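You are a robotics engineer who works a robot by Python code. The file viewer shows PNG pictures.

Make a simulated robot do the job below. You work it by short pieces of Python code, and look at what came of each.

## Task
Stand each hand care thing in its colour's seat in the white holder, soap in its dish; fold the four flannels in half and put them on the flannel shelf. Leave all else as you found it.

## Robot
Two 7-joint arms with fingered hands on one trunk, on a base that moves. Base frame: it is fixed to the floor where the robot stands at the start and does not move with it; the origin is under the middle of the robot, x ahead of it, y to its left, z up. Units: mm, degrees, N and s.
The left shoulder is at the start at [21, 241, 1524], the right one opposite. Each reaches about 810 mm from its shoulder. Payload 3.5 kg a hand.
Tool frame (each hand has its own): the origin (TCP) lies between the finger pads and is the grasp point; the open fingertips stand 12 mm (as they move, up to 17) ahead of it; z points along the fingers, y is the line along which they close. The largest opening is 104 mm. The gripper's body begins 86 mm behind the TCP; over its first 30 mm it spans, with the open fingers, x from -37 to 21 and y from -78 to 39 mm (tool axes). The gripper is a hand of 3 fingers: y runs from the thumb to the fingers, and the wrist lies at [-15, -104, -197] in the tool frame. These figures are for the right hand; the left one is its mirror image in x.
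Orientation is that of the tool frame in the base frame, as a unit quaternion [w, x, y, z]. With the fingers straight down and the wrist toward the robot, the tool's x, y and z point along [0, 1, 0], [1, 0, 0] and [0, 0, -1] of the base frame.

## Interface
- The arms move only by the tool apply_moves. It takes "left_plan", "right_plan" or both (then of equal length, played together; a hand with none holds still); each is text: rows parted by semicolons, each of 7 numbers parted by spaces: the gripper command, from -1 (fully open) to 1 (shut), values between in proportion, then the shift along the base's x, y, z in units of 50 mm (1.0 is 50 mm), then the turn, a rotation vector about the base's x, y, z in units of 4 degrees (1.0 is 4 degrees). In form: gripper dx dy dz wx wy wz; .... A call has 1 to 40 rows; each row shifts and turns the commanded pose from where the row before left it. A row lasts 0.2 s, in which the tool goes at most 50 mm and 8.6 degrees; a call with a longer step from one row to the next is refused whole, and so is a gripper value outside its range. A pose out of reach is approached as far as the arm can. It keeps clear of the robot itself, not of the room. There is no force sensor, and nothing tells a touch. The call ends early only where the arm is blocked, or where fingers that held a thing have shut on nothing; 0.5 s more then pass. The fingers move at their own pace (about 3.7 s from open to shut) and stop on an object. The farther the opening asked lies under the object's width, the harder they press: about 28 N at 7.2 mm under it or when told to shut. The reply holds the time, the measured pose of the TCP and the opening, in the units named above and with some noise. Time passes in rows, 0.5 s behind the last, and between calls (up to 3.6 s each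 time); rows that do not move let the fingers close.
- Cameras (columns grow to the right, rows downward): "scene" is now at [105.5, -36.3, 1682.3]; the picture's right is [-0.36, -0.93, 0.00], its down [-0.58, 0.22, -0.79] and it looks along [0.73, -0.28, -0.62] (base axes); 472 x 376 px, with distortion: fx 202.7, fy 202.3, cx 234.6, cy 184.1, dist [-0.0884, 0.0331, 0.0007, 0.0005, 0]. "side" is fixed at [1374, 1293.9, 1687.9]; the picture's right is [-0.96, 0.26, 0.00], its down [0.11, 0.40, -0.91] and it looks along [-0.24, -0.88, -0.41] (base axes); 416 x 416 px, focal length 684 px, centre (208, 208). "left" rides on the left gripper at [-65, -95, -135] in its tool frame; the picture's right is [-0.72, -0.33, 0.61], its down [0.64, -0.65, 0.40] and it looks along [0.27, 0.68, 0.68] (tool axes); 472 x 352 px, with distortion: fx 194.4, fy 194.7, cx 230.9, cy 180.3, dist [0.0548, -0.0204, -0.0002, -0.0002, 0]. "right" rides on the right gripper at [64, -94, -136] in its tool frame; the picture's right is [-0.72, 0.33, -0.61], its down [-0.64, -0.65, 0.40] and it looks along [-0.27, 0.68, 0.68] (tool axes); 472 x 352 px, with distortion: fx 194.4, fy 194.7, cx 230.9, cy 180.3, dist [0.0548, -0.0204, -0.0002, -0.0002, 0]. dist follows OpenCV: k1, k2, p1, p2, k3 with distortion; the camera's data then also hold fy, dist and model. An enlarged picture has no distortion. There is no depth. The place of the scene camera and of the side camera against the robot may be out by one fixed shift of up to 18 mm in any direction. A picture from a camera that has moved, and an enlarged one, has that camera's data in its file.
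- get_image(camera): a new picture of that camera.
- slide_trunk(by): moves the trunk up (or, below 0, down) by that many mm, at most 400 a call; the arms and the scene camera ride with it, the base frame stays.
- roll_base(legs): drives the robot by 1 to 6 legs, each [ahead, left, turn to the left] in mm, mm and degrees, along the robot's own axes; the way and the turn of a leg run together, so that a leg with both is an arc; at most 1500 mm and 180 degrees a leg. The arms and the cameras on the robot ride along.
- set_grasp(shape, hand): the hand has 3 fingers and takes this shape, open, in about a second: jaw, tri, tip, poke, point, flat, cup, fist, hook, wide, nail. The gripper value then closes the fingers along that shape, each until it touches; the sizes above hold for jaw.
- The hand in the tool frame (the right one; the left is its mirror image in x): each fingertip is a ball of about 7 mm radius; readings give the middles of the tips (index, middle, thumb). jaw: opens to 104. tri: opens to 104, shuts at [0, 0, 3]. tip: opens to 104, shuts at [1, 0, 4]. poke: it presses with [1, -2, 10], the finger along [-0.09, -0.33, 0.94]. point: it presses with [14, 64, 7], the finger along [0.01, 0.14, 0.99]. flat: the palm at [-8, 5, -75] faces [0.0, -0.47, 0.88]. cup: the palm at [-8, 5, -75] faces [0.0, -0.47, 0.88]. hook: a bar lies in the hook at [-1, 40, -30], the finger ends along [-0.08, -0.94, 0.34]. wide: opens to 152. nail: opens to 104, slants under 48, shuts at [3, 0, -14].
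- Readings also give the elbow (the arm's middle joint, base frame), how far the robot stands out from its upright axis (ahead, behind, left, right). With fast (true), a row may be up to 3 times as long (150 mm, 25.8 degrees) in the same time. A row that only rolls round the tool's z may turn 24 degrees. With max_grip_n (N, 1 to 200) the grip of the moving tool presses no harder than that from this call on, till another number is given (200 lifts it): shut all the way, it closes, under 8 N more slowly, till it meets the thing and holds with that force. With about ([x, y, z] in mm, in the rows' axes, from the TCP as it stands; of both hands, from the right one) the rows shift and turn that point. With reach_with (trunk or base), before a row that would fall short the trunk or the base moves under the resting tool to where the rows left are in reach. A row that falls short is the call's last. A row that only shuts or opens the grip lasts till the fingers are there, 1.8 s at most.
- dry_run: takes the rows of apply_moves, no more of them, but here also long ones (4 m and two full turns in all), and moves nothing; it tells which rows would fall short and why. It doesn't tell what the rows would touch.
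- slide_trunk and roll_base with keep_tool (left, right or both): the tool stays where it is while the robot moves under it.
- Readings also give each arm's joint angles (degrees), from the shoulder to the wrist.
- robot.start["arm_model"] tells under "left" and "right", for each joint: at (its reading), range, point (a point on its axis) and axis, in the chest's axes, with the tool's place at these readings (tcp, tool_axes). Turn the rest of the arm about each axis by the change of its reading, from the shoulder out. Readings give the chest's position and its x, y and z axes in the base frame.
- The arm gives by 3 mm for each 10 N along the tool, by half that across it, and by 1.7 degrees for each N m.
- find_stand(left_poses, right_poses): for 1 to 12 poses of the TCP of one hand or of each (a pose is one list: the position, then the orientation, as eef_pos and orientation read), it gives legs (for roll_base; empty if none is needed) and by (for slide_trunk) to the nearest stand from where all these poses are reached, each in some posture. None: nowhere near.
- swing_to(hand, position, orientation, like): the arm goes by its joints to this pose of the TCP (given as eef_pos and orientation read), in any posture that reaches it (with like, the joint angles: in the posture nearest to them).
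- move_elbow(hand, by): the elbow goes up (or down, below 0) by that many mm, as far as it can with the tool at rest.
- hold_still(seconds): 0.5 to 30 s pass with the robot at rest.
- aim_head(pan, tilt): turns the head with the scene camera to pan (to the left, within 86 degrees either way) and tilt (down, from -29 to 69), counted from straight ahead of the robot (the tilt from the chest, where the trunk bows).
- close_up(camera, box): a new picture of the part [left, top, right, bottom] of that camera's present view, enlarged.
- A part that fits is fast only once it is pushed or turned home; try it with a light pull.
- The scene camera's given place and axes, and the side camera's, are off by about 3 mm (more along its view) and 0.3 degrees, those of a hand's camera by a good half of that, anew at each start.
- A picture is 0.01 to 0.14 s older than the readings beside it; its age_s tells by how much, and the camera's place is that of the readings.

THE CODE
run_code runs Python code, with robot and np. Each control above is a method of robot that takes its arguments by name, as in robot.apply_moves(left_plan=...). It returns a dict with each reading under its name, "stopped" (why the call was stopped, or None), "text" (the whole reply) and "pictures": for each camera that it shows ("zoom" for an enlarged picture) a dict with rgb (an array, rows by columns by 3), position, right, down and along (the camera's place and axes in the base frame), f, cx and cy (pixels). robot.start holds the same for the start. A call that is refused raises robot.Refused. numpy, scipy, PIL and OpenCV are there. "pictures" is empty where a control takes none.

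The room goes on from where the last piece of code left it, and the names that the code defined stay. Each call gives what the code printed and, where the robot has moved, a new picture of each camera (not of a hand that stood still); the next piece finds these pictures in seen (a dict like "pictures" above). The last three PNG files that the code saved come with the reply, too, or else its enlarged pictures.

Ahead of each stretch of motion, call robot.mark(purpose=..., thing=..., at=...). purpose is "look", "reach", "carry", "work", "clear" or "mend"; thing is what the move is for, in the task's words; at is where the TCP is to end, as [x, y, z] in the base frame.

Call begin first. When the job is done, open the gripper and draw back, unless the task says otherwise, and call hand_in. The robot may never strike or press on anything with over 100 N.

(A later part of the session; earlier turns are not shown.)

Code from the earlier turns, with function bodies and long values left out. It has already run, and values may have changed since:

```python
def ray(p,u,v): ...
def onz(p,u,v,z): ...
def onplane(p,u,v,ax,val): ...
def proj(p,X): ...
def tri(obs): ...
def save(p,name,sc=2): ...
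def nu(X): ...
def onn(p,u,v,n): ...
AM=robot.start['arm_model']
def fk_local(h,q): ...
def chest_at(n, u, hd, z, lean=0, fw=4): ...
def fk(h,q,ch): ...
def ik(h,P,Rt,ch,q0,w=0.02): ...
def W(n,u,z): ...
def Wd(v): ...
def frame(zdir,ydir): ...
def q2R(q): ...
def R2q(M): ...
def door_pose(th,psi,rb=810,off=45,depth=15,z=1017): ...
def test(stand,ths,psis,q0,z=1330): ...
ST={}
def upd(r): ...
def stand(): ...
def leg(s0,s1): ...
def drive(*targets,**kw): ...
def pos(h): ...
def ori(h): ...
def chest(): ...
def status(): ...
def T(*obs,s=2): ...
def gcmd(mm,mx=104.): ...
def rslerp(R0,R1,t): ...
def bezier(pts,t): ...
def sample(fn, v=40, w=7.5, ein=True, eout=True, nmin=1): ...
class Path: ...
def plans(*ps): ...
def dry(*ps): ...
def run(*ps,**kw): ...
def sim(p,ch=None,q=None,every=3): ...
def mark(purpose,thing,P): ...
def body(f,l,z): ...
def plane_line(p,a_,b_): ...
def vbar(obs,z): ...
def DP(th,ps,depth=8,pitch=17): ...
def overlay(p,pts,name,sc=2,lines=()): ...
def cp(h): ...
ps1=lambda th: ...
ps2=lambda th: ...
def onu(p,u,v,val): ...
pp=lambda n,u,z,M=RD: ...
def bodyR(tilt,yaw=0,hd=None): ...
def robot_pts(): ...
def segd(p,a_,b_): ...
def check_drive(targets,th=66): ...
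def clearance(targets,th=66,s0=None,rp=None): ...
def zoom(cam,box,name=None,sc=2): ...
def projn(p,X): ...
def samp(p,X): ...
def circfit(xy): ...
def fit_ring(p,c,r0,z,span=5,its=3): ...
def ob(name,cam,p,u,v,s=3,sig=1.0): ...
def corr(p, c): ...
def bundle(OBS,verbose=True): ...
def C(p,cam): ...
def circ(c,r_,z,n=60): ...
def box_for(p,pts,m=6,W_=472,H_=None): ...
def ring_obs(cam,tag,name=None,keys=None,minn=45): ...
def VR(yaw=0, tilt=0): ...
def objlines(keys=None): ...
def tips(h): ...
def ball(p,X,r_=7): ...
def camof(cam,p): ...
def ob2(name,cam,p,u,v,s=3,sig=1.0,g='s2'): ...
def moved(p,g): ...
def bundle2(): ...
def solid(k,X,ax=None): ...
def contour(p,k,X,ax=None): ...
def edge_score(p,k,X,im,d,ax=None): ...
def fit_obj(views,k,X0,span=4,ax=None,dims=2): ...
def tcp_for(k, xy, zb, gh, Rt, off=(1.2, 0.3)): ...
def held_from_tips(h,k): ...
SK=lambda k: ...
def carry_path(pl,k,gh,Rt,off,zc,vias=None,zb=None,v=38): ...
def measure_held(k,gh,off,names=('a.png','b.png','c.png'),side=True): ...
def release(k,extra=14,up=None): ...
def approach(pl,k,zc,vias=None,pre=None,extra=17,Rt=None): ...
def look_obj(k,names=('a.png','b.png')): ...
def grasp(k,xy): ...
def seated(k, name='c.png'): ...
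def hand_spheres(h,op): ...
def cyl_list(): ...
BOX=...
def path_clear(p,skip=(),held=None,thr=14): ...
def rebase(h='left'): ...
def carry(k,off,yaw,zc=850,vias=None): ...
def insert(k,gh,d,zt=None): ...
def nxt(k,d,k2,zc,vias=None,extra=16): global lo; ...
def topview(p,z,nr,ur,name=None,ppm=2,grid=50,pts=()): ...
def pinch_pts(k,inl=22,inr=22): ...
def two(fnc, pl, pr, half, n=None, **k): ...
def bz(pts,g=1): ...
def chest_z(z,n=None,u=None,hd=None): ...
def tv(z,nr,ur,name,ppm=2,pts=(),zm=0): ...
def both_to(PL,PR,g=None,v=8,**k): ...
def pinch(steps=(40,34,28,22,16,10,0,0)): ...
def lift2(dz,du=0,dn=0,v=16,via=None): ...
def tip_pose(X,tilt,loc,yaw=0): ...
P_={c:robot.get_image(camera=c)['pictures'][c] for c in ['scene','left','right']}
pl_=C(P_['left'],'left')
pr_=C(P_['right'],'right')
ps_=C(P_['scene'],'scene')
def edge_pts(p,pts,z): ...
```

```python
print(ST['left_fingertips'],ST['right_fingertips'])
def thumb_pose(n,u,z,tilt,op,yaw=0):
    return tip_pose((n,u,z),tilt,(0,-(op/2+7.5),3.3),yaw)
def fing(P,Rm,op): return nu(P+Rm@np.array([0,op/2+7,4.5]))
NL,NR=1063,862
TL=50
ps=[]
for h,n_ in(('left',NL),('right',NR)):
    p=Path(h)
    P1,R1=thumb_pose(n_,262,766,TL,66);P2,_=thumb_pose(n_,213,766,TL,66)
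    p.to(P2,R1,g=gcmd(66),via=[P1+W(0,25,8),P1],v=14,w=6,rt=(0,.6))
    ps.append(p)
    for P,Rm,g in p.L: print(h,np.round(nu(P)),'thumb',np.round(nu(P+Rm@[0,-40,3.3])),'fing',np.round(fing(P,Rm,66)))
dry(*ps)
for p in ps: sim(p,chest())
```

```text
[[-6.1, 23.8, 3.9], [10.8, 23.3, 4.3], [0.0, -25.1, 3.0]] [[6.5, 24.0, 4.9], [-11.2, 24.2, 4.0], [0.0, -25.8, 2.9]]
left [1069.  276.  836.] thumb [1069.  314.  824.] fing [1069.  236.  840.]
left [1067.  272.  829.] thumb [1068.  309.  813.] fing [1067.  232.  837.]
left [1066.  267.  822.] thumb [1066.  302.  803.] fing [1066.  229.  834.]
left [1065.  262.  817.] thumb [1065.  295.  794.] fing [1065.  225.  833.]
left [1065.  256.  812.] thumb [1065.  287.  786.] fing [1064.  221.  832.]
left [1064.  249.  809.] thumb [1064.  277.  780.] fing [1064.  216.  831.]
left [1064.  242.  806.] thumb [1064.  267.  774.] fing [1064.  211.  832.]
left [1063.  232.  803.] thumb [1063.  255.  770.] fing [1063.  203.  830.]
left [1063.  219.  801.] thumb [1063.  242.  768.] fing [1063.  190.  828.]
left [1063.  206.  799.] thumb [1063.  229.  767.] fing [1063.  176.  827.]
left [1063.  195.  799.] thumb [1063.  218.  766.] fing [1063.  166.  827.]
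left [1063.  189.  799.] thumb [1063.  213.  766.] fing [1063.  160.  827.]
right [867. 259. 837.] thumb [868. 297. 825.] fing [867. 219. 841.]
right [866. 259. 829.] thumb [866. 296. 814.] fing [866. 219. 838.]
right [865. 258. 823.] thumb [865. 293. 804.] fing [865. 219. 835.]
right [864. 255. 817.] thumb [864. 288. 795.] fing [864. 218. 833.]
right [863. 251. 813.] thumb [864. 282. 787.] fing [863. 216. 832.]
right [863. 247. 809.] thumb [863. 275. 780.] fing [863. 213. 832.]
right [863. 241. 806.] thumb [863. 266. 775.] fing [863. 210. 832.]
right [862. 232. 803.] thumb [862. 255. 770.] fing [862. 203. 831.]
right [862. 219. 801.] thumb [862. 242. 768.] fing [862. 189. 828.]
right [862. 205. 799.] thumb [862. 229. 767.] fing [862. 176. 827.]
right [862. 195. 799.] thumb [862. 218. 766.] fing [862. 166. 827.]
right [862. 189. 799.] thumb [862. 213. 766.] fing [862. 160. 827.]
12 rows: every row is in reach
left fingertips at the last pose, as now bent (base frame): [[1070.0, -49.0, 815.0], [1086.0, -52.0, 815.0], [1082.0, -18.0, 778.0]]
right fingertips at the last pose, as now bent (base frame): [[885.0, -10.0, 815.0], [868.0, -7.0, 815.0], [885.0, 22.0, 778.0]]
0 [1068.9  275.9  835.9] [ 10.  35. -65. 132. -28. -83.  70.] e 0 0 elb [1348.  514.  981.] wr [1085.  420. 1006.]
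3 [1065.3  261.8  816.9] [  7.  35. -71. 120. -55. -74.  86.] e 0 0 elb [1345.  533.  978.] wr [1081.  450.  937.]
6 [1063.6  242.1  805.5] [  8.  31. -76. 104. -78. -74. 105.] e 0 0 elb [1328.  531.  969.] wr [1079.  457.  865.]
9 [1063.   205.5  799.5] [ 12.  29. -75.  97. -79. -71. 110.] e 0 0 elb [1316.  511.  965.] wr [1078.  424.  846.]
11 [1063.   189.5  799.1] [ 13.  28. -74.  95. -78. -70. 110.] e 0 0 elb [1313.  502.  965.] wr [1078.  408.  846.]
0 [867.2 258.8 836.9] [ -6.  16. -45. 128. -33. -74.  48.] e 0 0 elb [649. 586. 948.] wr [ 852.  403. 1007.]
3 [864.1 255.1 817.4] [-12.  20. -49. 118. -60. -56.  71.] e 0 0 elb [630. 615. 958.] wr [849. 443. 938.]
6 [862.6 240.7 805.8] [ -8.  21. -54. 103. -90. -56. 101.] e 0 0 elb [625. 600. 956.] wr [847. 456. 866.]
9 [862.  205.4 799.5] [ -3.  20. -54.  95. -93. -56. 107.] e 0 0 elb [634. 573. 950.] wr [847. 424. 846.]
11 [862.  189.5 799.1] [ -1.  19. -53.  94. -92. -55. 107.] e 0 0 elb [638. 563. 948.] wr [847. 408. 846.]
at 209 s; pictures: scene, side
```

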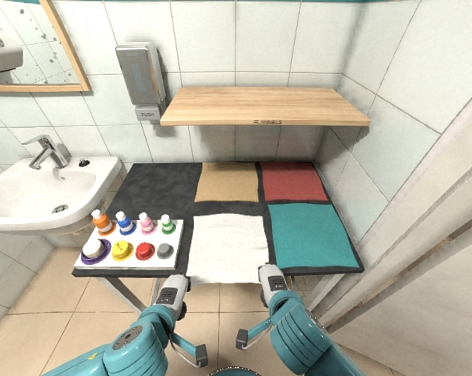

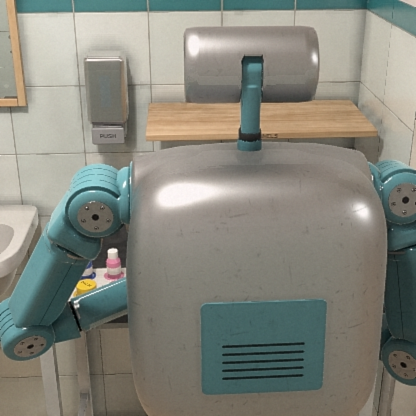

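```python
mark('reach','white flannel',ps[0].end[0])
r=run(*ps,max_grip_n=15)
print(ST['left_fingertips'],ST['right_fingertips'])
zl_=zoom('left',[170,130,330,290],'zl.png',1);zr_=zoom('right',[142,130,302,290],'zr.png',1)
```

```text
left 12 rows; at [1062.8  189.1  799.4] err [-0.2 -0.4  0.3] rot err 0.1 open 66.6
right 12 rows; at [861.8 189.9 798.7] err [-0.2  0.4 -0.4] rot err 0.3 open 64.2
[[-6.1, 40.8, 4.1], [10.4, 39.7, 4.1], [-0.1, -40.8, 3.5]] [[5.6, 41.0, 3.4], [-11.5, 40.7, 4.1], [-0.1, -40.6, 3.2]]
at 212 s; pictures: scene, right, left, side, zl.png, zr.png
```

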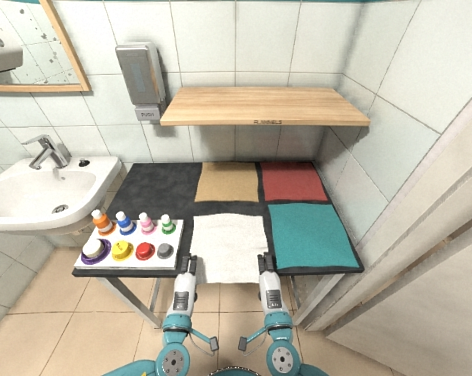

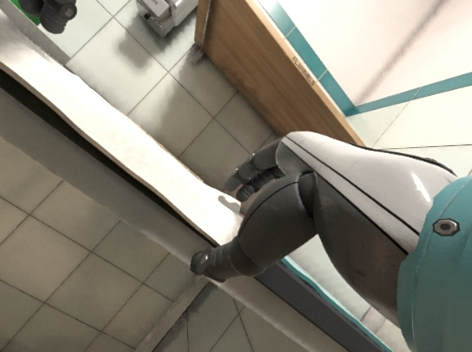

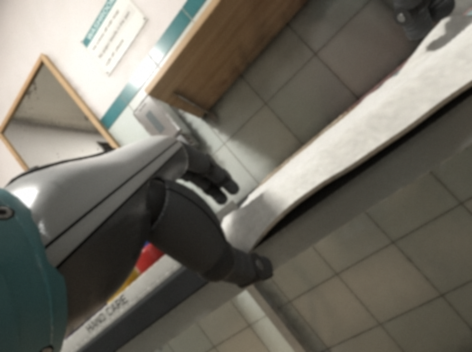

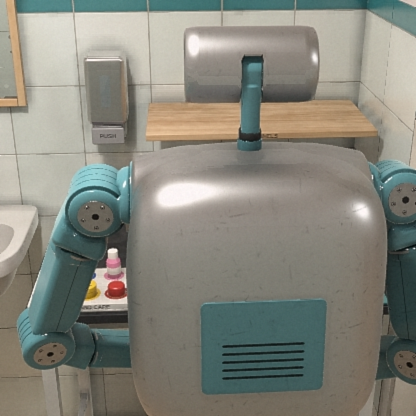

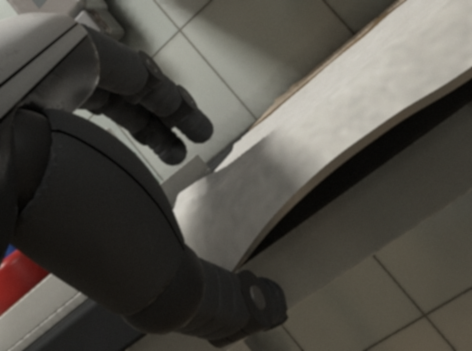

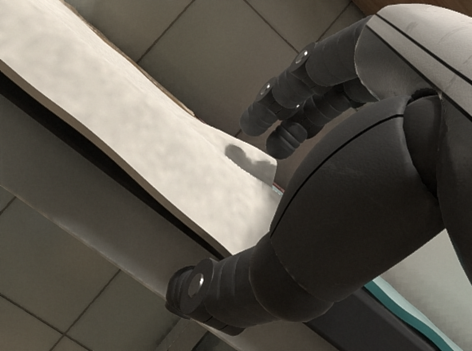

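```python
def scoop(NS,z0=766,z1=802,op0=66,u=213,tilt=50,k=12):
    ps=[]
    for h,n_ in NS.items():
        p=cp(h)
        for i in range(1,k+1):
            t=i/k;op=op0+(4-op0)*t;zt=z0+(z1-z0)*min(1,t*1.08)
            P,Rm=thumb_pose(n_,u,zt,tilt,op)
            p.L.append((P,Rm,gcmd(op) if i<k else 1.))
        p.wait(2,g=1.);ps.append(p)
    return ps
ps=scoop({'left':NL,'right':NR})
mark('reach','white flannel',ps[0].end[0])
r=run(*ps,max_grip_n=15)
print(ST['left_fingertips'],ST['right_fingertips'])
zl_=zoom('left',[170,130,330,290],'zl.png',1);zr_=zoom('right',[142,130,302,290],'zr.png',1)
zz=tv(805,(780,1140),(-60,280),'tv.png',2.5)
```

```text
left 14 rows; at [1062.6  209.5  812.2] err [-0.4  0.1  0.8] rot err 0.1 open 0.0
right 14 rows; at [861.5 209.2 812.4] err [-0.5 -0.2  1. ] rot err 0.3 open 0.0
[[-6.2, 4.9, 5.0], [11.4, 3.5, 5.9], [-0.3, -10.1, 6.0]] [[6.0, 5.4, 5.4], [-11.3, 4.4, 5.8], [0.4, -11.6, 4.9]]
at 216 s; pictures: scene, right, left, side, zl.png, zr.png, tv.png
```

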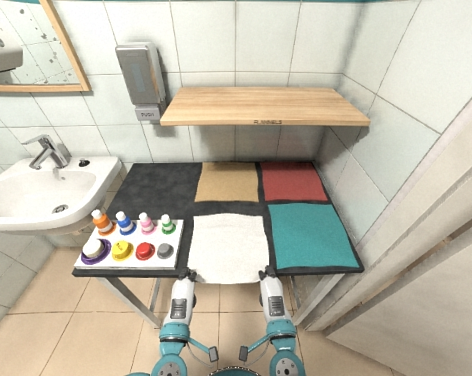

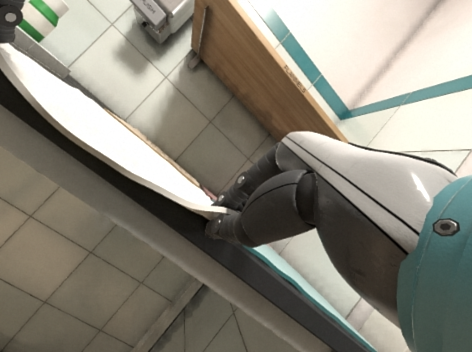

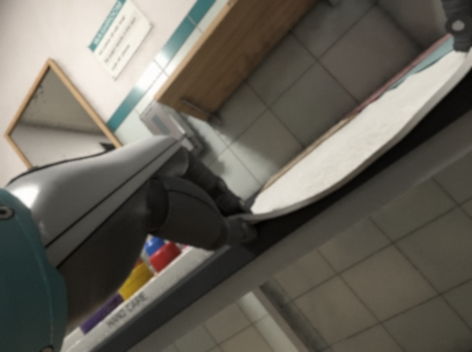

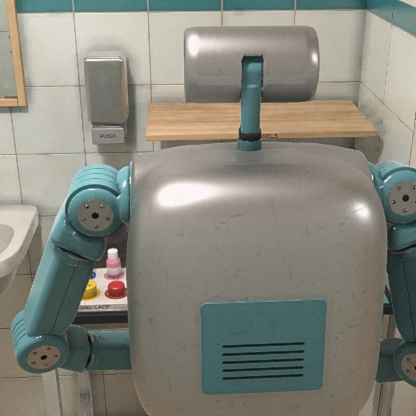

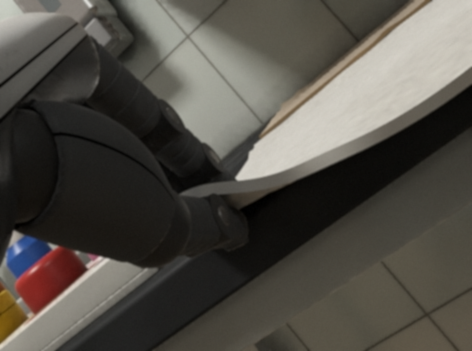

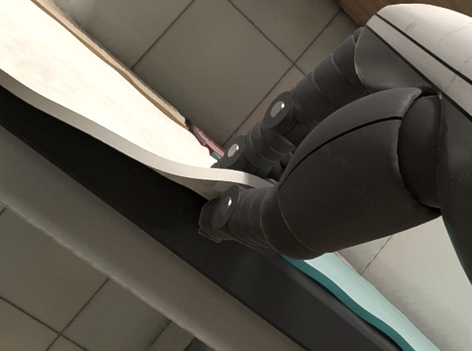

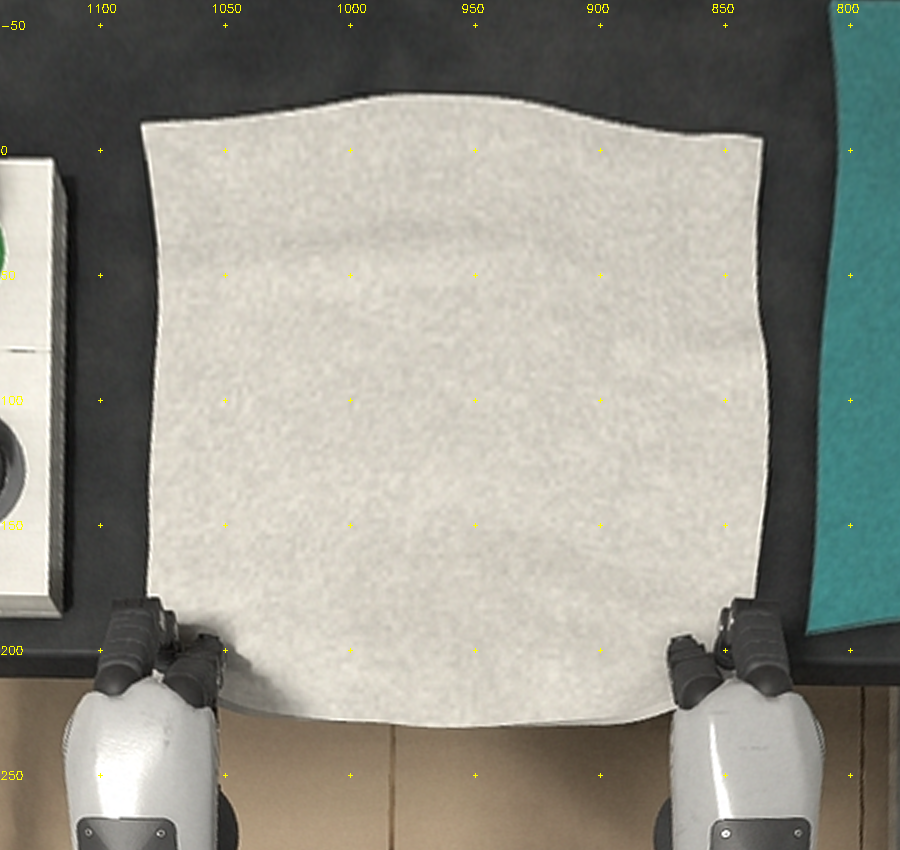

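```python
print(AM['left']['range'],AM['right']['range'])
c0=chest();print('shoulder',nu(fk('left',ST['left_joint angles'],c0)[2][1]),nu(c0[0]))
def test_lay(sn,su,cz,NS,pts,verbose=False):
    ch=chest_at(sn,su,-90,cz)
    out=[]
    for h,n_ in NS.items():
        q=np.array(ST[h+'_joint angles'],float);worst=0;mm=1e9;el=[]
        rg=np.array(AM[h]['range'])
        for (u_,z_,tl) in pts:
            for _ in range(2): q,e,er=ik(h,W(n_,u_,z_),VR(0,tl),ch,q)
            worst=max(worst,e+er*4);m=np.minimum(q-rg[:,0],rg[:,1]-q).min();mm=min(mm,m)
            pp=fk(h,q,ch)[2]
            if verbose: print(h,(u_,z_,tl),np.round(q),'e %.0f'%e,'elb',np.round(nu(pp[3])),'wr',np.round(nu(pp[5])),'d %.0f'%np.linalg.norm(pp[5]-pp[1]))
        out.append((round(worst),round(mm)))
    return out
for su in(385,420,450):
  for cz in(1480,1520,1560,1600,1640):
    pts=[(su-400,cz-330,50),(-60,1270,50),(-150,1285,50),(-240,1295,50),(-315,1290,50),(-300,1220,48),(-235,1175,45),(-150,1200,45)]
    print(su,cz,test_lay(975,su,cz,{'left':1090,'right':888},pts))
test_lay(975,400,1560,{'left':1090,'right':888},pts,True)
```

```text
[[-66.0, 170.0], [-23.0, 147.0], [-147.0, 147.0], [2.0, 144.0], [-164.0, 164.0], [-115.0, 115.0], [-172.0, 172.0]] [[-66.0, 170.0], [-23.0, 147.0], [-147.0, 147.0], [2.0, 144.0], [-164.0, 164.0], [-115.0, 115.0], [-172.0, 172.0]]
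shoulder [1194.7  547.4 1241. ] [ 954.1  566.9 1243. ]
385 1480 [(0, 11), (0, 13)]
385 1520 [(0, 16), (0, 19)]
385 1560 [(0, 23), (0, 25)]
385 1600 [(0, 25), (0, 23)]
385 1640 [(107, 3), (98, 3)]
420 1480 [(0, 17), (0, 19)]
420 1520 [(0, 22), (0, 23)]
420 1560 [(0, 25), (0, 20)]
420 1600 [(117, 3), (108, 3)]
420 1640 [(36, 9), (43, 9)]
450 1480 [(0, 22), (0, 21)]
450 1520 [(0, 24), (0, 14)]
450 1560 [(126, 3), (116, 3)]
450 1600 [(37, 9), (44, 9)]
450 1640 [(63, 9), (70, 9)]
left (50, 1310, 50) [  9.  37. -71. 140. -64. -81.  73.] e 0 elb [1374.  328. 1306.] wr [1105.  268. 1357.] d 255
left (-60, 1270, 50) [ 19.  33. -64. 119. -53. -68.  82.] e 0 elb [1359.  277. 1312.] wr [1105.  158. 1317.] d 345
left (-150, 1285, 50) [ 30.  28. -60. 105. -43. -60.  82.] e 0 elb [1337.  225. 1327.] wr [1105.   68. 1332.] d 399
left (-240, 1295, 50) [ 41.  21. -58.  85. -39. -49.  84.] e 0 elb [1303.  176. 1350.] wr [1105.  -22. 1342.] d 467
left (-315, 1290, 50) [ 50.  12. -58.  58. -45. -37.  93.] e 0 elb [1254.  137. 1378.] wr [1105.  -97. 1337.] d 534
left (-300, 1220, 48) [ 47.   9. -61.  49. -57. -35. 108.] e 0 elb [1238.  146. 1364.] wr [1105.  -83. 1274.] d 552
left (-235, 1175, 45) [ 37.  15. -62.  64. -53. -42. 102.] e 0 elb [1270.  186. 1330.] wr [1105.  -22. 1241.] d 522
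left (-150, 1200, 45) [ 28.  26. -63.  92. -48. -55.  91.] e 0 elb [1323.  232. 1316.] wr [1105.   63. 1266.] d 443
right (50, 1310, 50) [-10.  21. -54. 137. -69. -63.  62.] e 0 elb [ 647.  409. 1272.] wr [ 873.  268. 1357.] d 268
right (-60, 1270, 50) [  4.  18. -46. 116. -59. -54.  68.] e 0 elb [ 662.  336. 1269.] wr [ 873.  158. 1317.] d 355
right (-150, 1285, 50) [ 18.  14. -43. 103. -49. -50.  67.] e 0 elb [ 680.  266. 1283.] wr [ 873.   68. 1332.] d 407
right (-240, 1295, 50) [ 31.   9. -41.  82. -46. -42.  70.] e 0 elb [ 707.  202. 1314.] wr [ 873.  -22. 1342.] d 474
right (-315, 1290, 50) [ 44.   2. -40.  55. -55. -31.  83.] e 0 elb [ 743.  150. 1358.] wr [ 873.  -97. 1337.] d 541
right (-300, 1220, 48) [ 43.   1. -45.  45. -69. -30. 103.] e 0 elb [ 751.  156. 1352.] wr [ 873.  -84. 1274.] d 558
right (-235, 1175, 45) [ 31.   6. -46.  61. -63. -35.  94.] e 0 elb [ 724.  205. 1310.] wr [ 873.  -22. 1241.] d 528
right (-150, 1200, 45) [ 18.  15. -48.  90. -54. -47.  80.] e 0 elb [ 680.  265. 1284.] wr [ 873.   63. 1266.] d 451
at 216 s; pictures: none, as the robot has not moved
```

```python
mark('carry','white flannel',pos('left')+[0,0,285])
upd(robot.slide_trunk(by=285));status()
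```

```text
t 219.7 stand [954.1 601.9 -89.9] chest [ 954.   601.4 1527.5] lean 0.2 out [410.0, 240.0, 400.0, 380.0] trunk [-622.0, 132.0]
left [1062.6  209.3 1096.2] z [  0. -77. -64.] y [  0. -64.  77.] open 0.0 q [-5.6, 21.1, -51.5, 96.3, -88.3, -52.4, 105.1] elbow [1281.7  593.6 1238. ]
right [ 861.4  208.9 1096.1] z [ -0. -77. -64.] y [  0. -64.  77.] open 0.0 q [-8.6, 15.8, -46.8, 94.7, -93.6, -48.3, 104.5] elbow [ 651.6  607.1 1232. ]
at 220 s; pictures: scene, right, left, side
```

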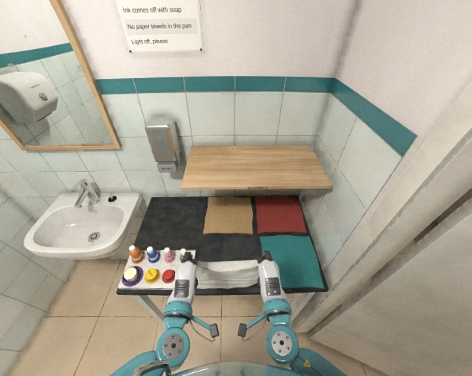

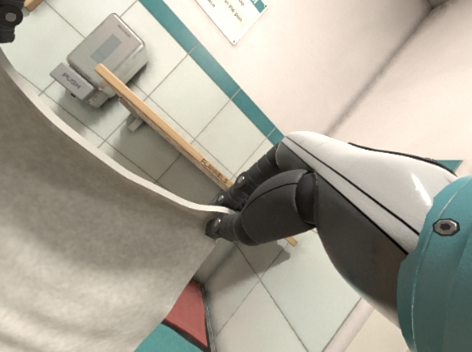

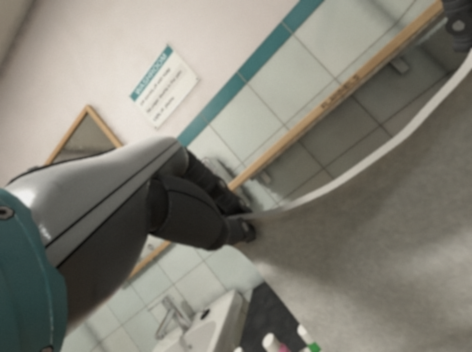

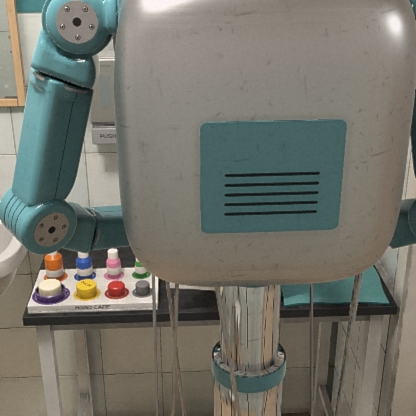

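```python
mark('carry','white flannel',pos('left')+W(30,-200,0))
drive((984,402,-90));status()
zz=zoom('scene',[120,150,350,376],'z.png',2)
```

```text
legs [[200.0, 29.8, -0.1]]
stand [983.9 408.9 -90. ]
t 222.5 stand [983.9 408.9 -90. ] chest [ 984.4  404.8 1527.6] lean 0.2 out [410.0, 240.0, 400.0, 370.0] trunk [-622.0, 133.0]
left [1093.2   12.3 1096.9] z [  0. -77. -64.] y [  0. -64.  77.] open 0.0 q [-5.6, 21.1, -51.5, 96.4, -88.3, -52.4, 105.0] elbow [1312.8  395.8 1238. ]
right [ 892.    12.3 1096.5] z [ -0. -76. -64.] y [  0. -64.  76.] open 0.0 q [-8.7, 15.8, -46.6, 95.1, -93.0, -48.0, 103.9] elbow [ 681.6  410.  1232. ]
at 223 s; pictures: scene, right, left, side, z.png
```

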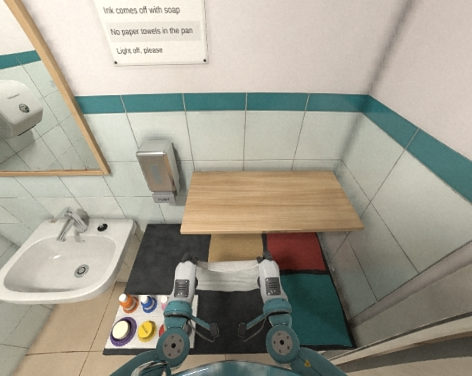

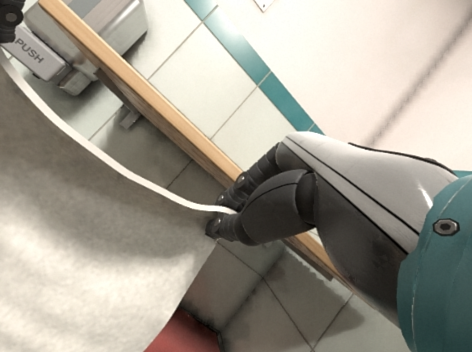

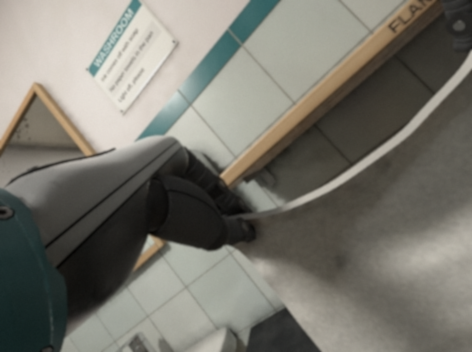

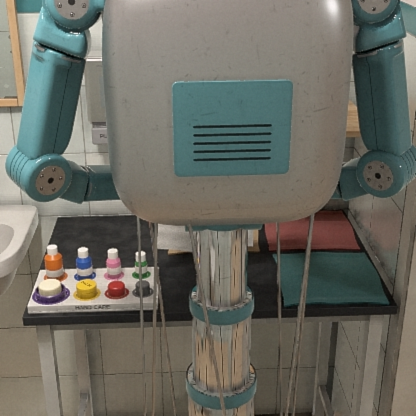

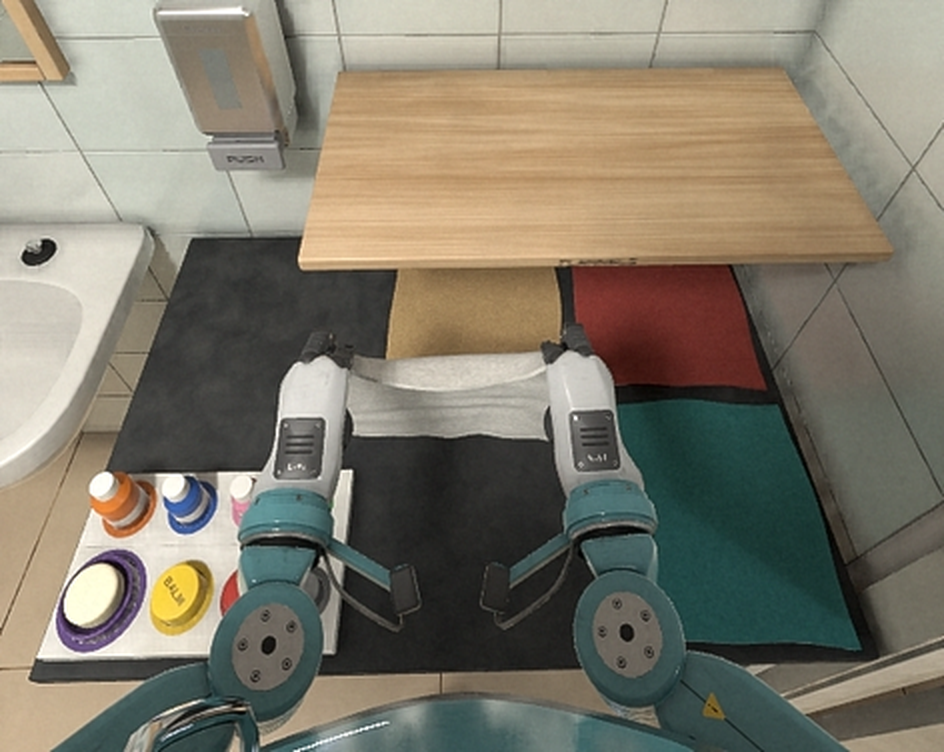

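```python
zz=tv(1148,(520,1170),(-380,-20),'tv.png',1.6,pts=[(553,-347),(1134,-347),(553,-60),(1134,-60)])
zs=zoom('side',[140,200,300,280],'zs.png',2)
```

```text
at 228 s; pictures: tv.png, zs.png
```

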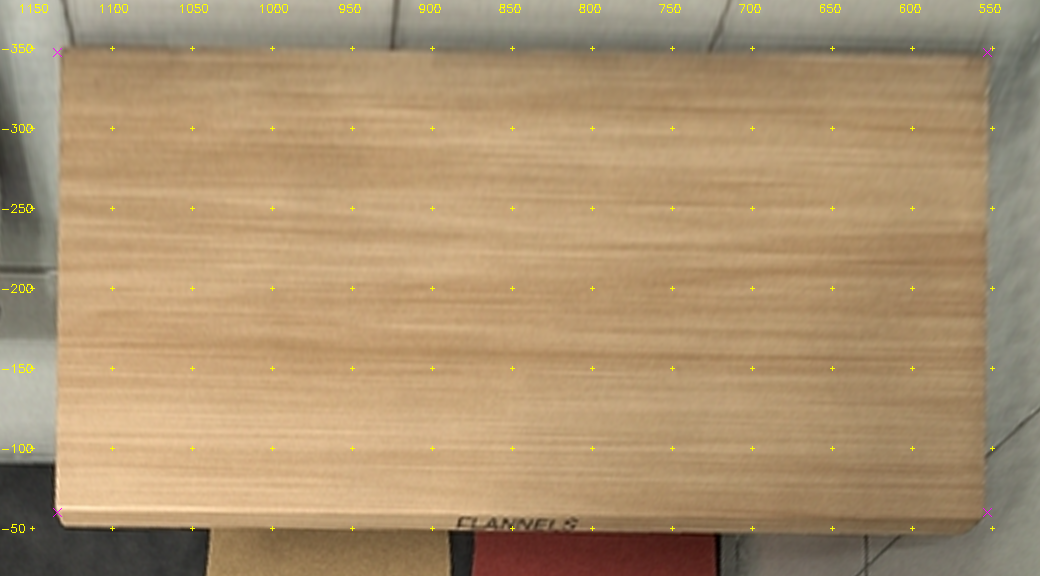

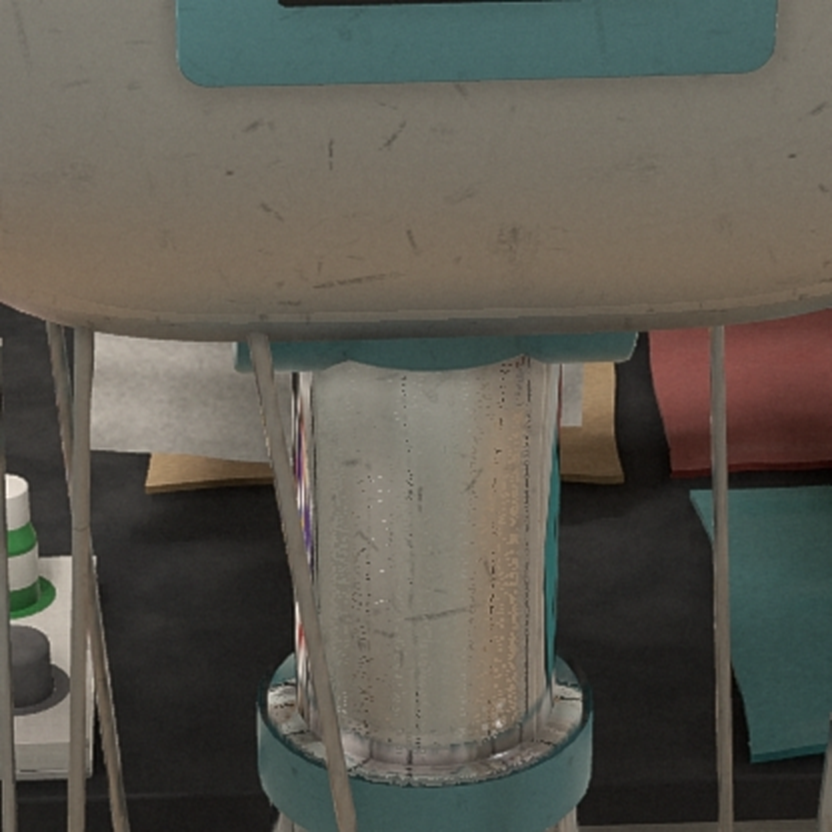

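```python
rebase('left');rebase('right')
def arc2(NS,pts,g=1.,v=22,**k):
    # both hands along a Bezier in (u,z,tilt) from where they are; n blends to NS
    ps=[]
    for h,n1 in NS.items():
        p=cp(h);P0=nu(p.P0);zt=nu(p.R0[:,2]);t0=np.degrees(np.arctan2(-zt[1],-zt[2]))
        cps=[(P0[1],P0[2],t0)]+[tuple(x[h]) if isinstance(x,dict) else x for x in pts]
        R0=p.R0;Rfix=R0@VR(0,t0).T
        def f(t,cps=cps,P0=P0,n1=n1,Rfix=Rfix):
            x=bezier(cps,t);s=min(1,t*2);s=s*s*(3-2*s)
            return W(P0[0]+(n1-P0[0])*s,x[0],x[1]),rslerp(Rfix,np.eye(3),s)@VR(0,x[2]),g
        p.fn(f,v=v,**k);ps.append(p)
    return ps
NS={'left':1096,'right':889}
ps=arc2(NS,[(15,1230,50),(0,1300,50),(-120,1275,50),(-285,1272,50)],v=26)
for P,Rm,g in ps[0].L: print(np.round(nu(P)),end=' ')
print();dry(*ps);[path_clear(p) for p in ps]
```

```text
[1093.   13. 1111.] [1093.   12. 1137.] [1094.   11. 1162.] [1094.    8. 1187.] [1095.    1. 1212.] [1095.  -11. 1235.] [1096.  -28. 1253.] [1096.  -51. 1265.] [1096.  -76. 1272.] [1096. -101. 1275.] [1096. -126. 1276.] [1096. -152. 1276.] [1096. -178. 1276.] [1096. -203. 1275.] [1096. -229. 1274.] [1096. -254. 1273.] [1096. -275. 1272.] [1096. -285. 1272.] 
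18 rows: every row is in reach
left fingertips at the last pose, as now bent (base frame): [[1008.0, -507.0, 1272.0], [1023.0, -510.0, 1272.0], [1015.0, -500.0, 1262.0]]
right fingertips at the last pose, as now bent (base frame): [[819.0, -468.0, 1272.0], [800.0, -466.0, 1271.0], [814.0, -458.0, 1260.0]]
clearance {}
clearance {}
at 232 s; pictures: scene, side
```

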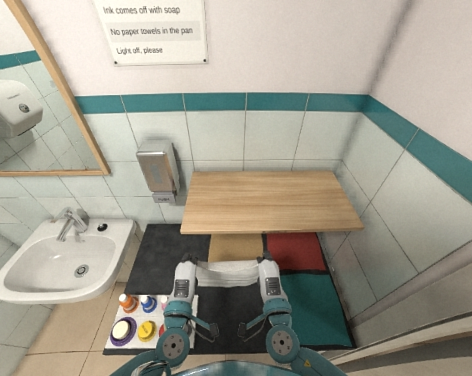

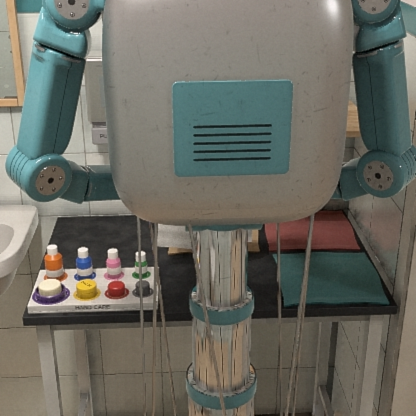

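```python
mark('carry','white flannel',ps[0].end[0])
r=run(*ps)
zz=tv(1151,(820,1170),(-380,-20),'tv.png',2.4)
```

```text
left 18 rows; at [1095.8 -285.6 1271.5] err [-0.2 -0.6 -0.5] rot err 0.1 open 0.0
right 18 rows; at [ 889.4 -285.2 1271.8] err [ 0.4 -0.2 -0.2] rot err 0.3 open 0.0
at 237 s; pictures: scene, right, left, side, tv.png
```

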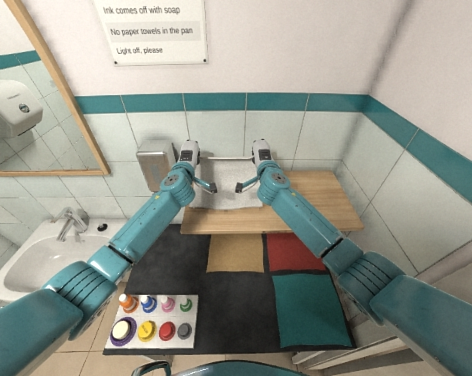

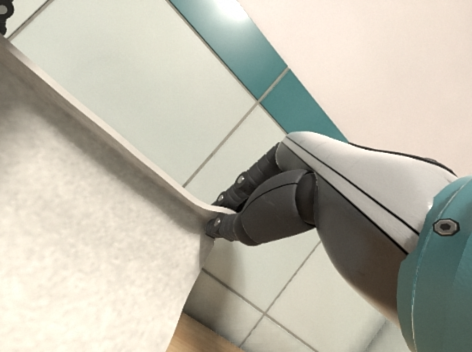

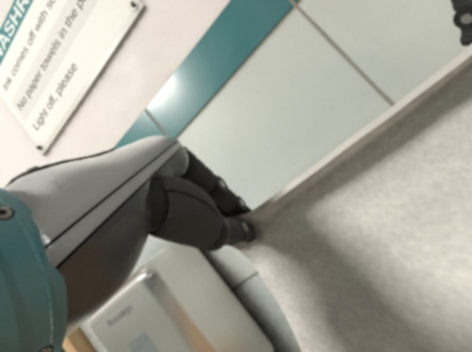

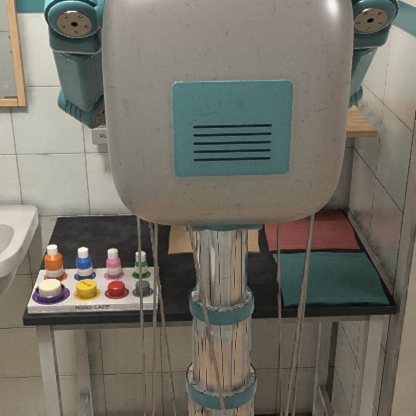

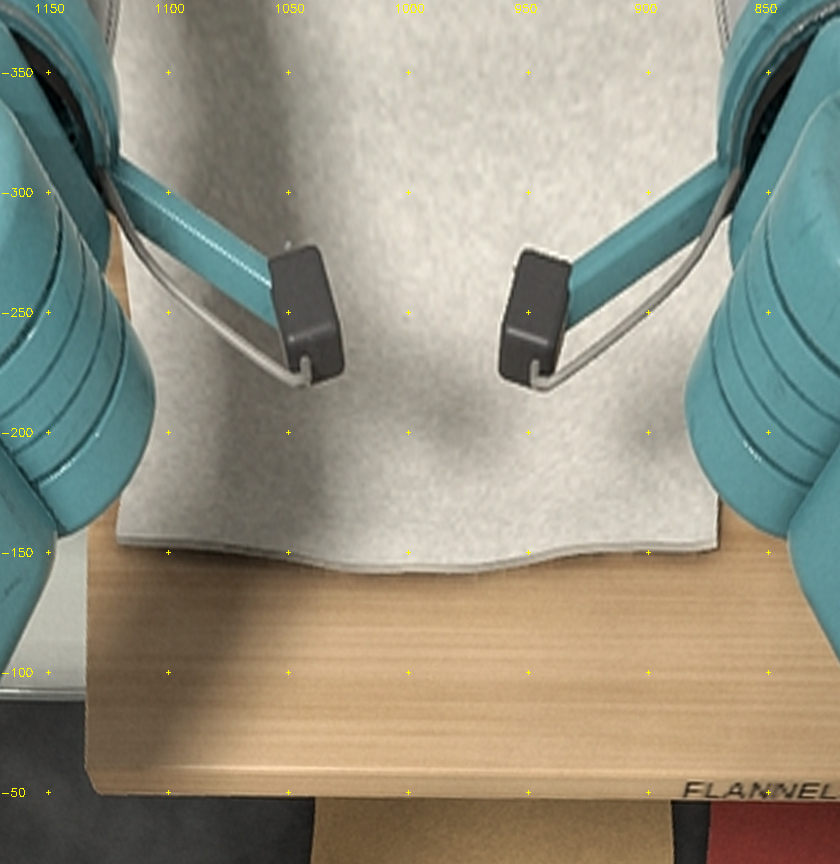

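```python
ps=arc2(NS,[(-316,1300,50)],v=12)
[path_clear(p) for p in ps]
mark('carry','white flannel',ps[0].end[0])
r=run(*ps)
zz=tv(1151,(820,1170),(-380,-20),'tv.png',2.4)
```

```text
clearance {'wall': 18}
clearance {'wall': 18}
left 5 rows; at [1096.2 -316.3 1300.3] err [ 0.2 -0.3  0.3] rot err 0.1 open 0.0
right 5 rows; at [ 889.6 -316.6 1300.4] err [ 0.6 -0.6  0.4] rot err 0.3 open 0.0
at 240 s; pictures: scene, right, left, side, tv.png
```

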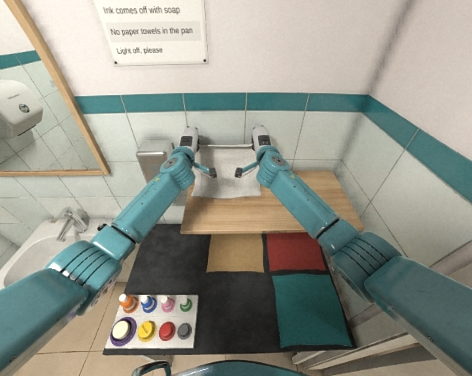

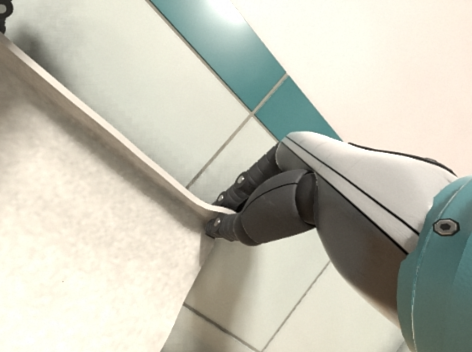

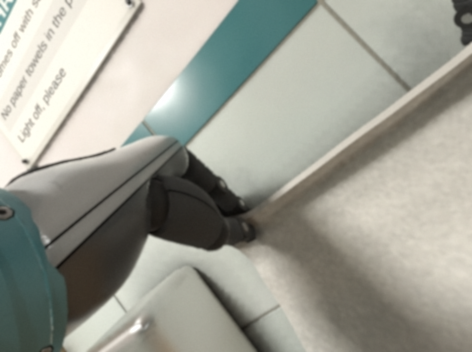

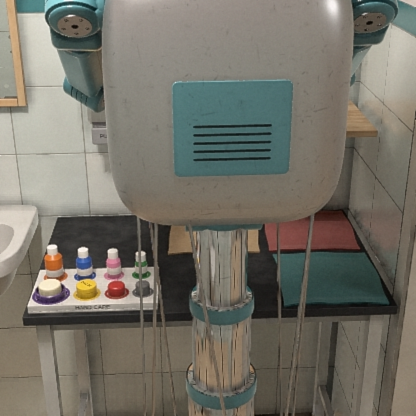

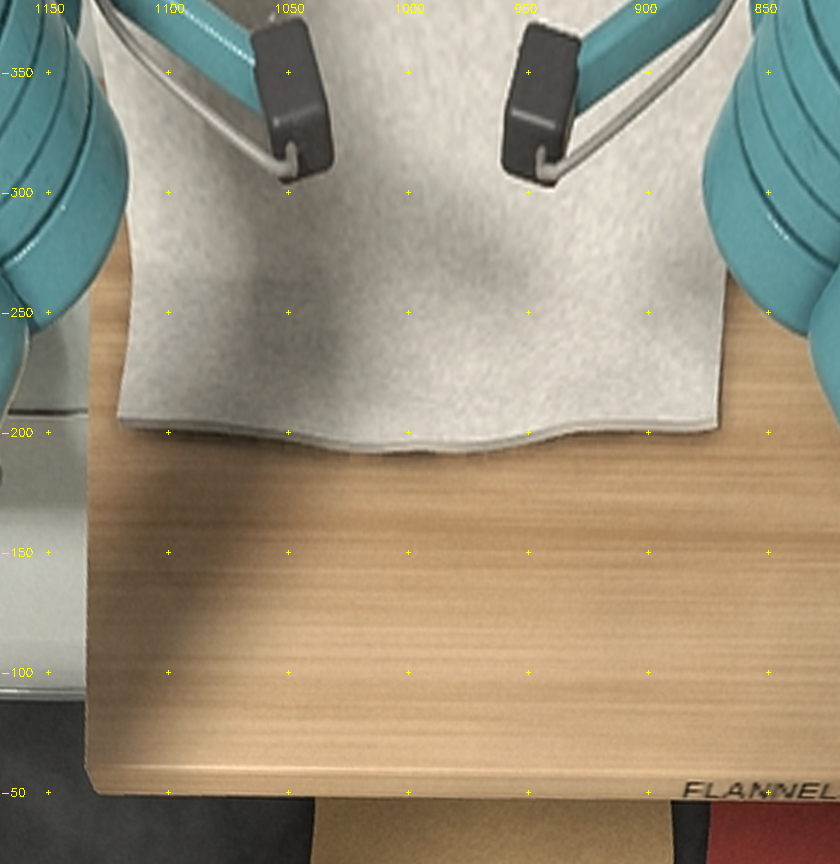

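```python
ps=arc2(NS,[(-319,1335,50),(-318,1240,50),(-295,1205,50),(-242,1177,50)],v=14)
for P,Rm,g in ps[0].L: print(np.round(nu(P)[1:]),end=' ')
print();dry(*ps);[path_clear(p) for p in ps]
mark('work','white flannel',ps[0].end[0])
r=run(*ps)
zz=tv(1151,(820,1170),(-380,-20),'tv.png',2.4)
```

```text
[-317. 1307.] [-316. 1294.] [-314. 1281.] [-311. 1269.] [-308. 1256.] [-304. 1244.] [-298. 1232.] [-292. 1221.] [-285. 1210.] [-276. 1201.] [-266. 1192.] [-255. 1185.] [-247. 1179.] [-242. 1177.] 
14 rows: every row is in reach
left fingertips at the last pose, as now bent (base frame): [[1017.0, -465.0, 1177.0], [1032.0, -468.0, 1177.0], [1024.0, -458.0, 1167.0]]
right fingertips at the last pose, as now bent (base frame): [[828.0, -426.0, 1177.0], [808.0, -424.0, 1176.0], [822.0, -416.0, 1165.0]]
clearance {'shelf': 11, 'wall': 17}
clearance {'shelf': 11, 'wall': 17}
left 14 rows; at [1096.2 -242.8 1176.7] err [ 0.2 -0.8 -0.3] rot err 0.1 open 0.0
right 14 rows; at [ 889.7 -242.6 1176.6] err [ 0.7 -0.6 -0.4] rot err 0.3 open 0.0
at 248 s; pictures: scene, right, left, side, tv.png
```

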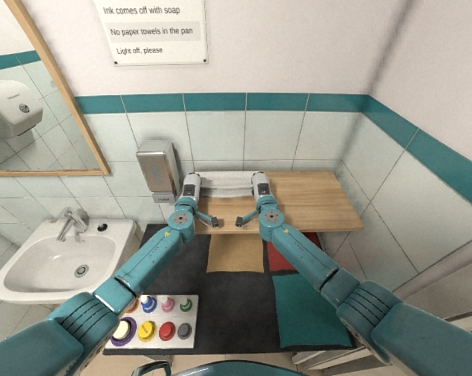

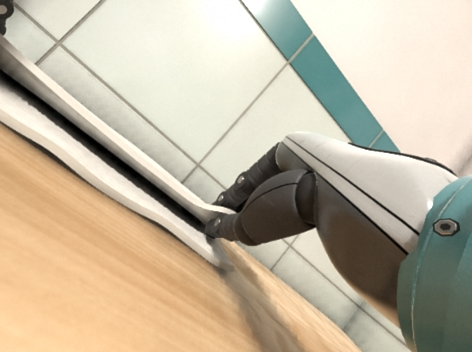

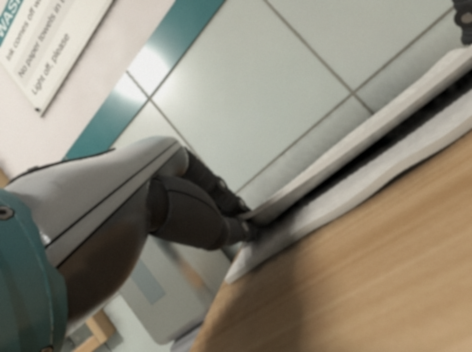

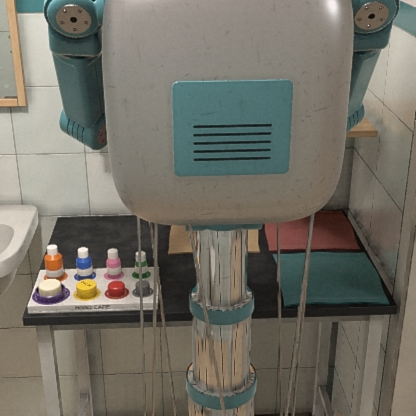

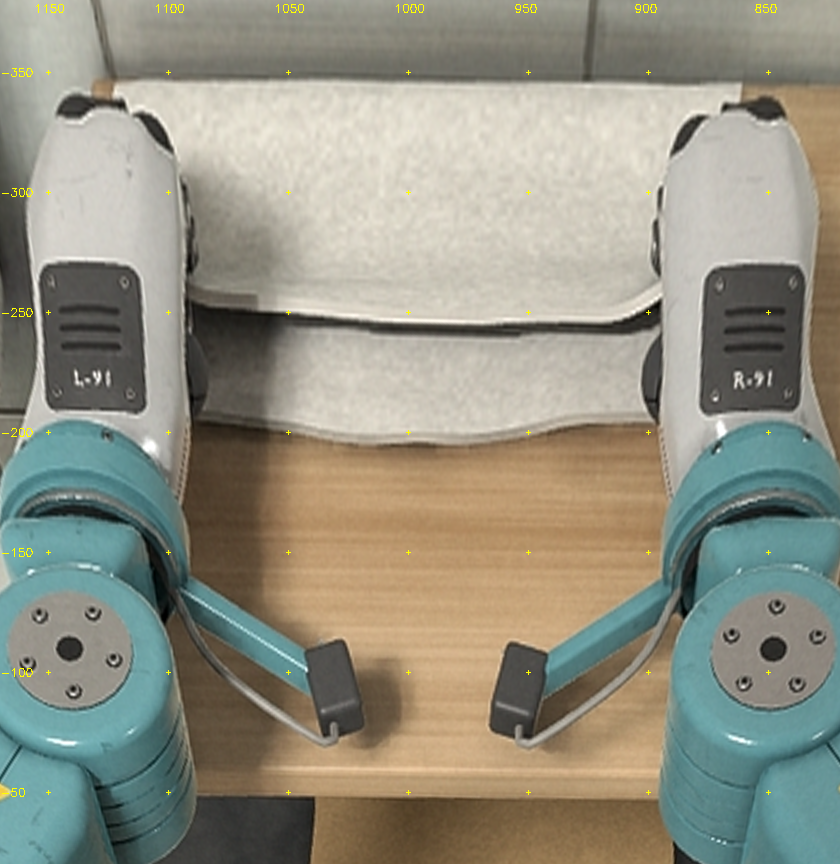

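```python
zr_=C(zoom('right',[0,20,260,290],'zr.png',2),'right');zl_=C(zoom('left',[212,20,472,290],'zl.png',2),'left')
print(zr_['rgb'].shape, nu(np.array(zz['position'])))
```

```text
(351, 472, 3) [ 981.6  297.3 1668.8]
at 251 s; pictures: zr.png, zl.png
```

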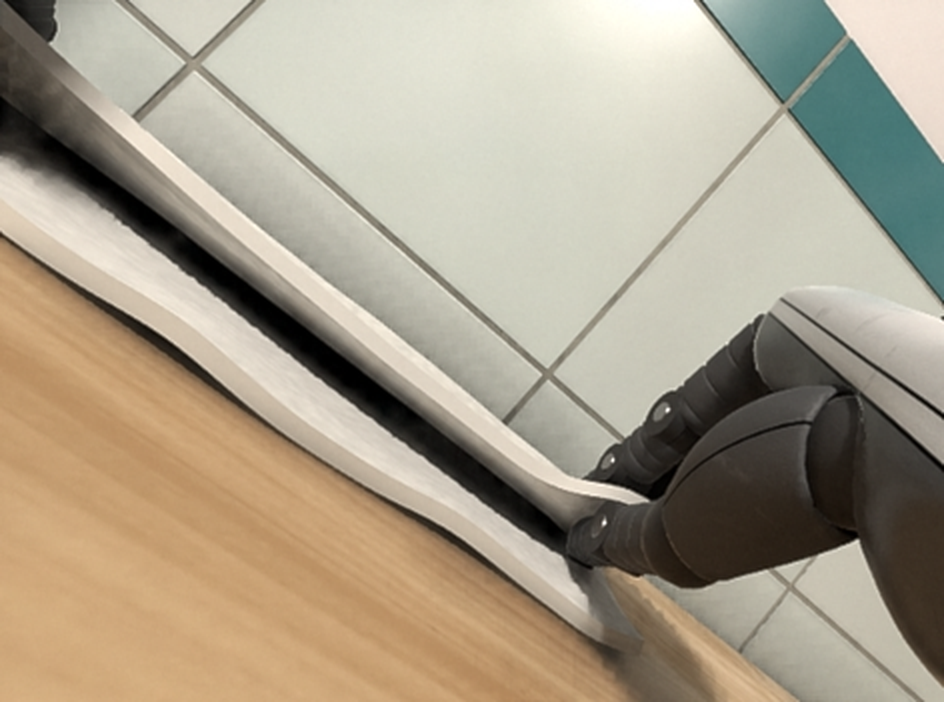

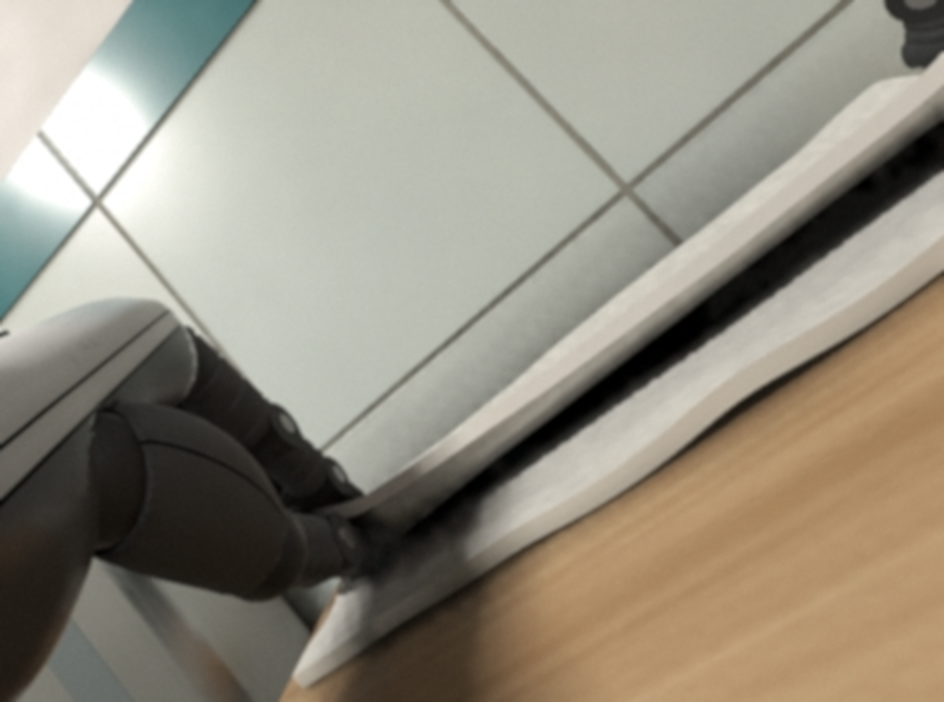

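```python
def edge3(pc,px,head,curve,z0=1151):
    # curve: [(n,u)] apparent on plane z0 in head view ; find point on hand ray that projects on it
    cv_=np.array(sorted(curve));o=np.array(head['position']);res=[]
    for (x,y) in px:
        best=None
        for u_ in np.arange(-340,-30,.5):
            X=onu(pc,x/2,y/2,u_);A=nu(o+(X-o)*(z0-o[2])/(X[2]-o[2]))
            d=abs(A[1]-np.interp(A[0],cv_[:,0],cv_[:,1]))
            if (X-np.array(pc['position']))@np.array(pc['along'])>20 and(best is None or d<best[0]): best=(d,nu(X))
        res.append(np.round(best[1],1))
    return res
top=[(1090,-256),(1062,-251),(1020,-247),(980,-245),(950,-245),(915,-247),(905,-251),(896,-257)]
print(edge3(zr_,[(150,150),(250,238),(350,320),(450,402),(540,478),(600,492)],zz,top))
print(edge3(zl_,[(360,505),(450,452),(560,378),(700,275),(850,152)],zz,top))
print([np.round(nu(onz(zl_,x/2,y/2,1148.5))) for x,y in[(300,685),(450,597),(600,510),(850,340)]])
print([np.round(nu(onz(zr_,x/2,y/2,1148.5))) for x,y in[(640,650),(560,617),(350,480),(250,412),(60,277)]])
```

```text
[array([1039.6, -224.5, 1174.2]), array([1013.2, -223.5, 1173.1]), array([ 984.8, -222. , 1173.1]), array([ 953.4, -222. , 1173. ]), array([ 920.3, -225. , 1171.9]), array([ 903.9, -224. , 1179.9])]
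[array([1080.2, -226.5, 1178. ]), array([1049.7, -225.5, 1174.2]), array([1015.7, -225. , 1171.9]), array([ 977.4, -224. , 1171.1]), array([ 941.5, -223. , 1172.5])]
[array([1128., -217., 1148.]), array([1071., -207., 1148.]), array([1031., -199., 1148.]), array([ 976., -200., 1148.])]
[array([ 856., -229., 1148.]), array([ 895., -208., 1148.]), array([ 958., -200., 1148.]), array([ 981., -199., 1148.]), array([1020., -199., 1148.])]
at 251 s; pictures: none, as the robot has not moved
```

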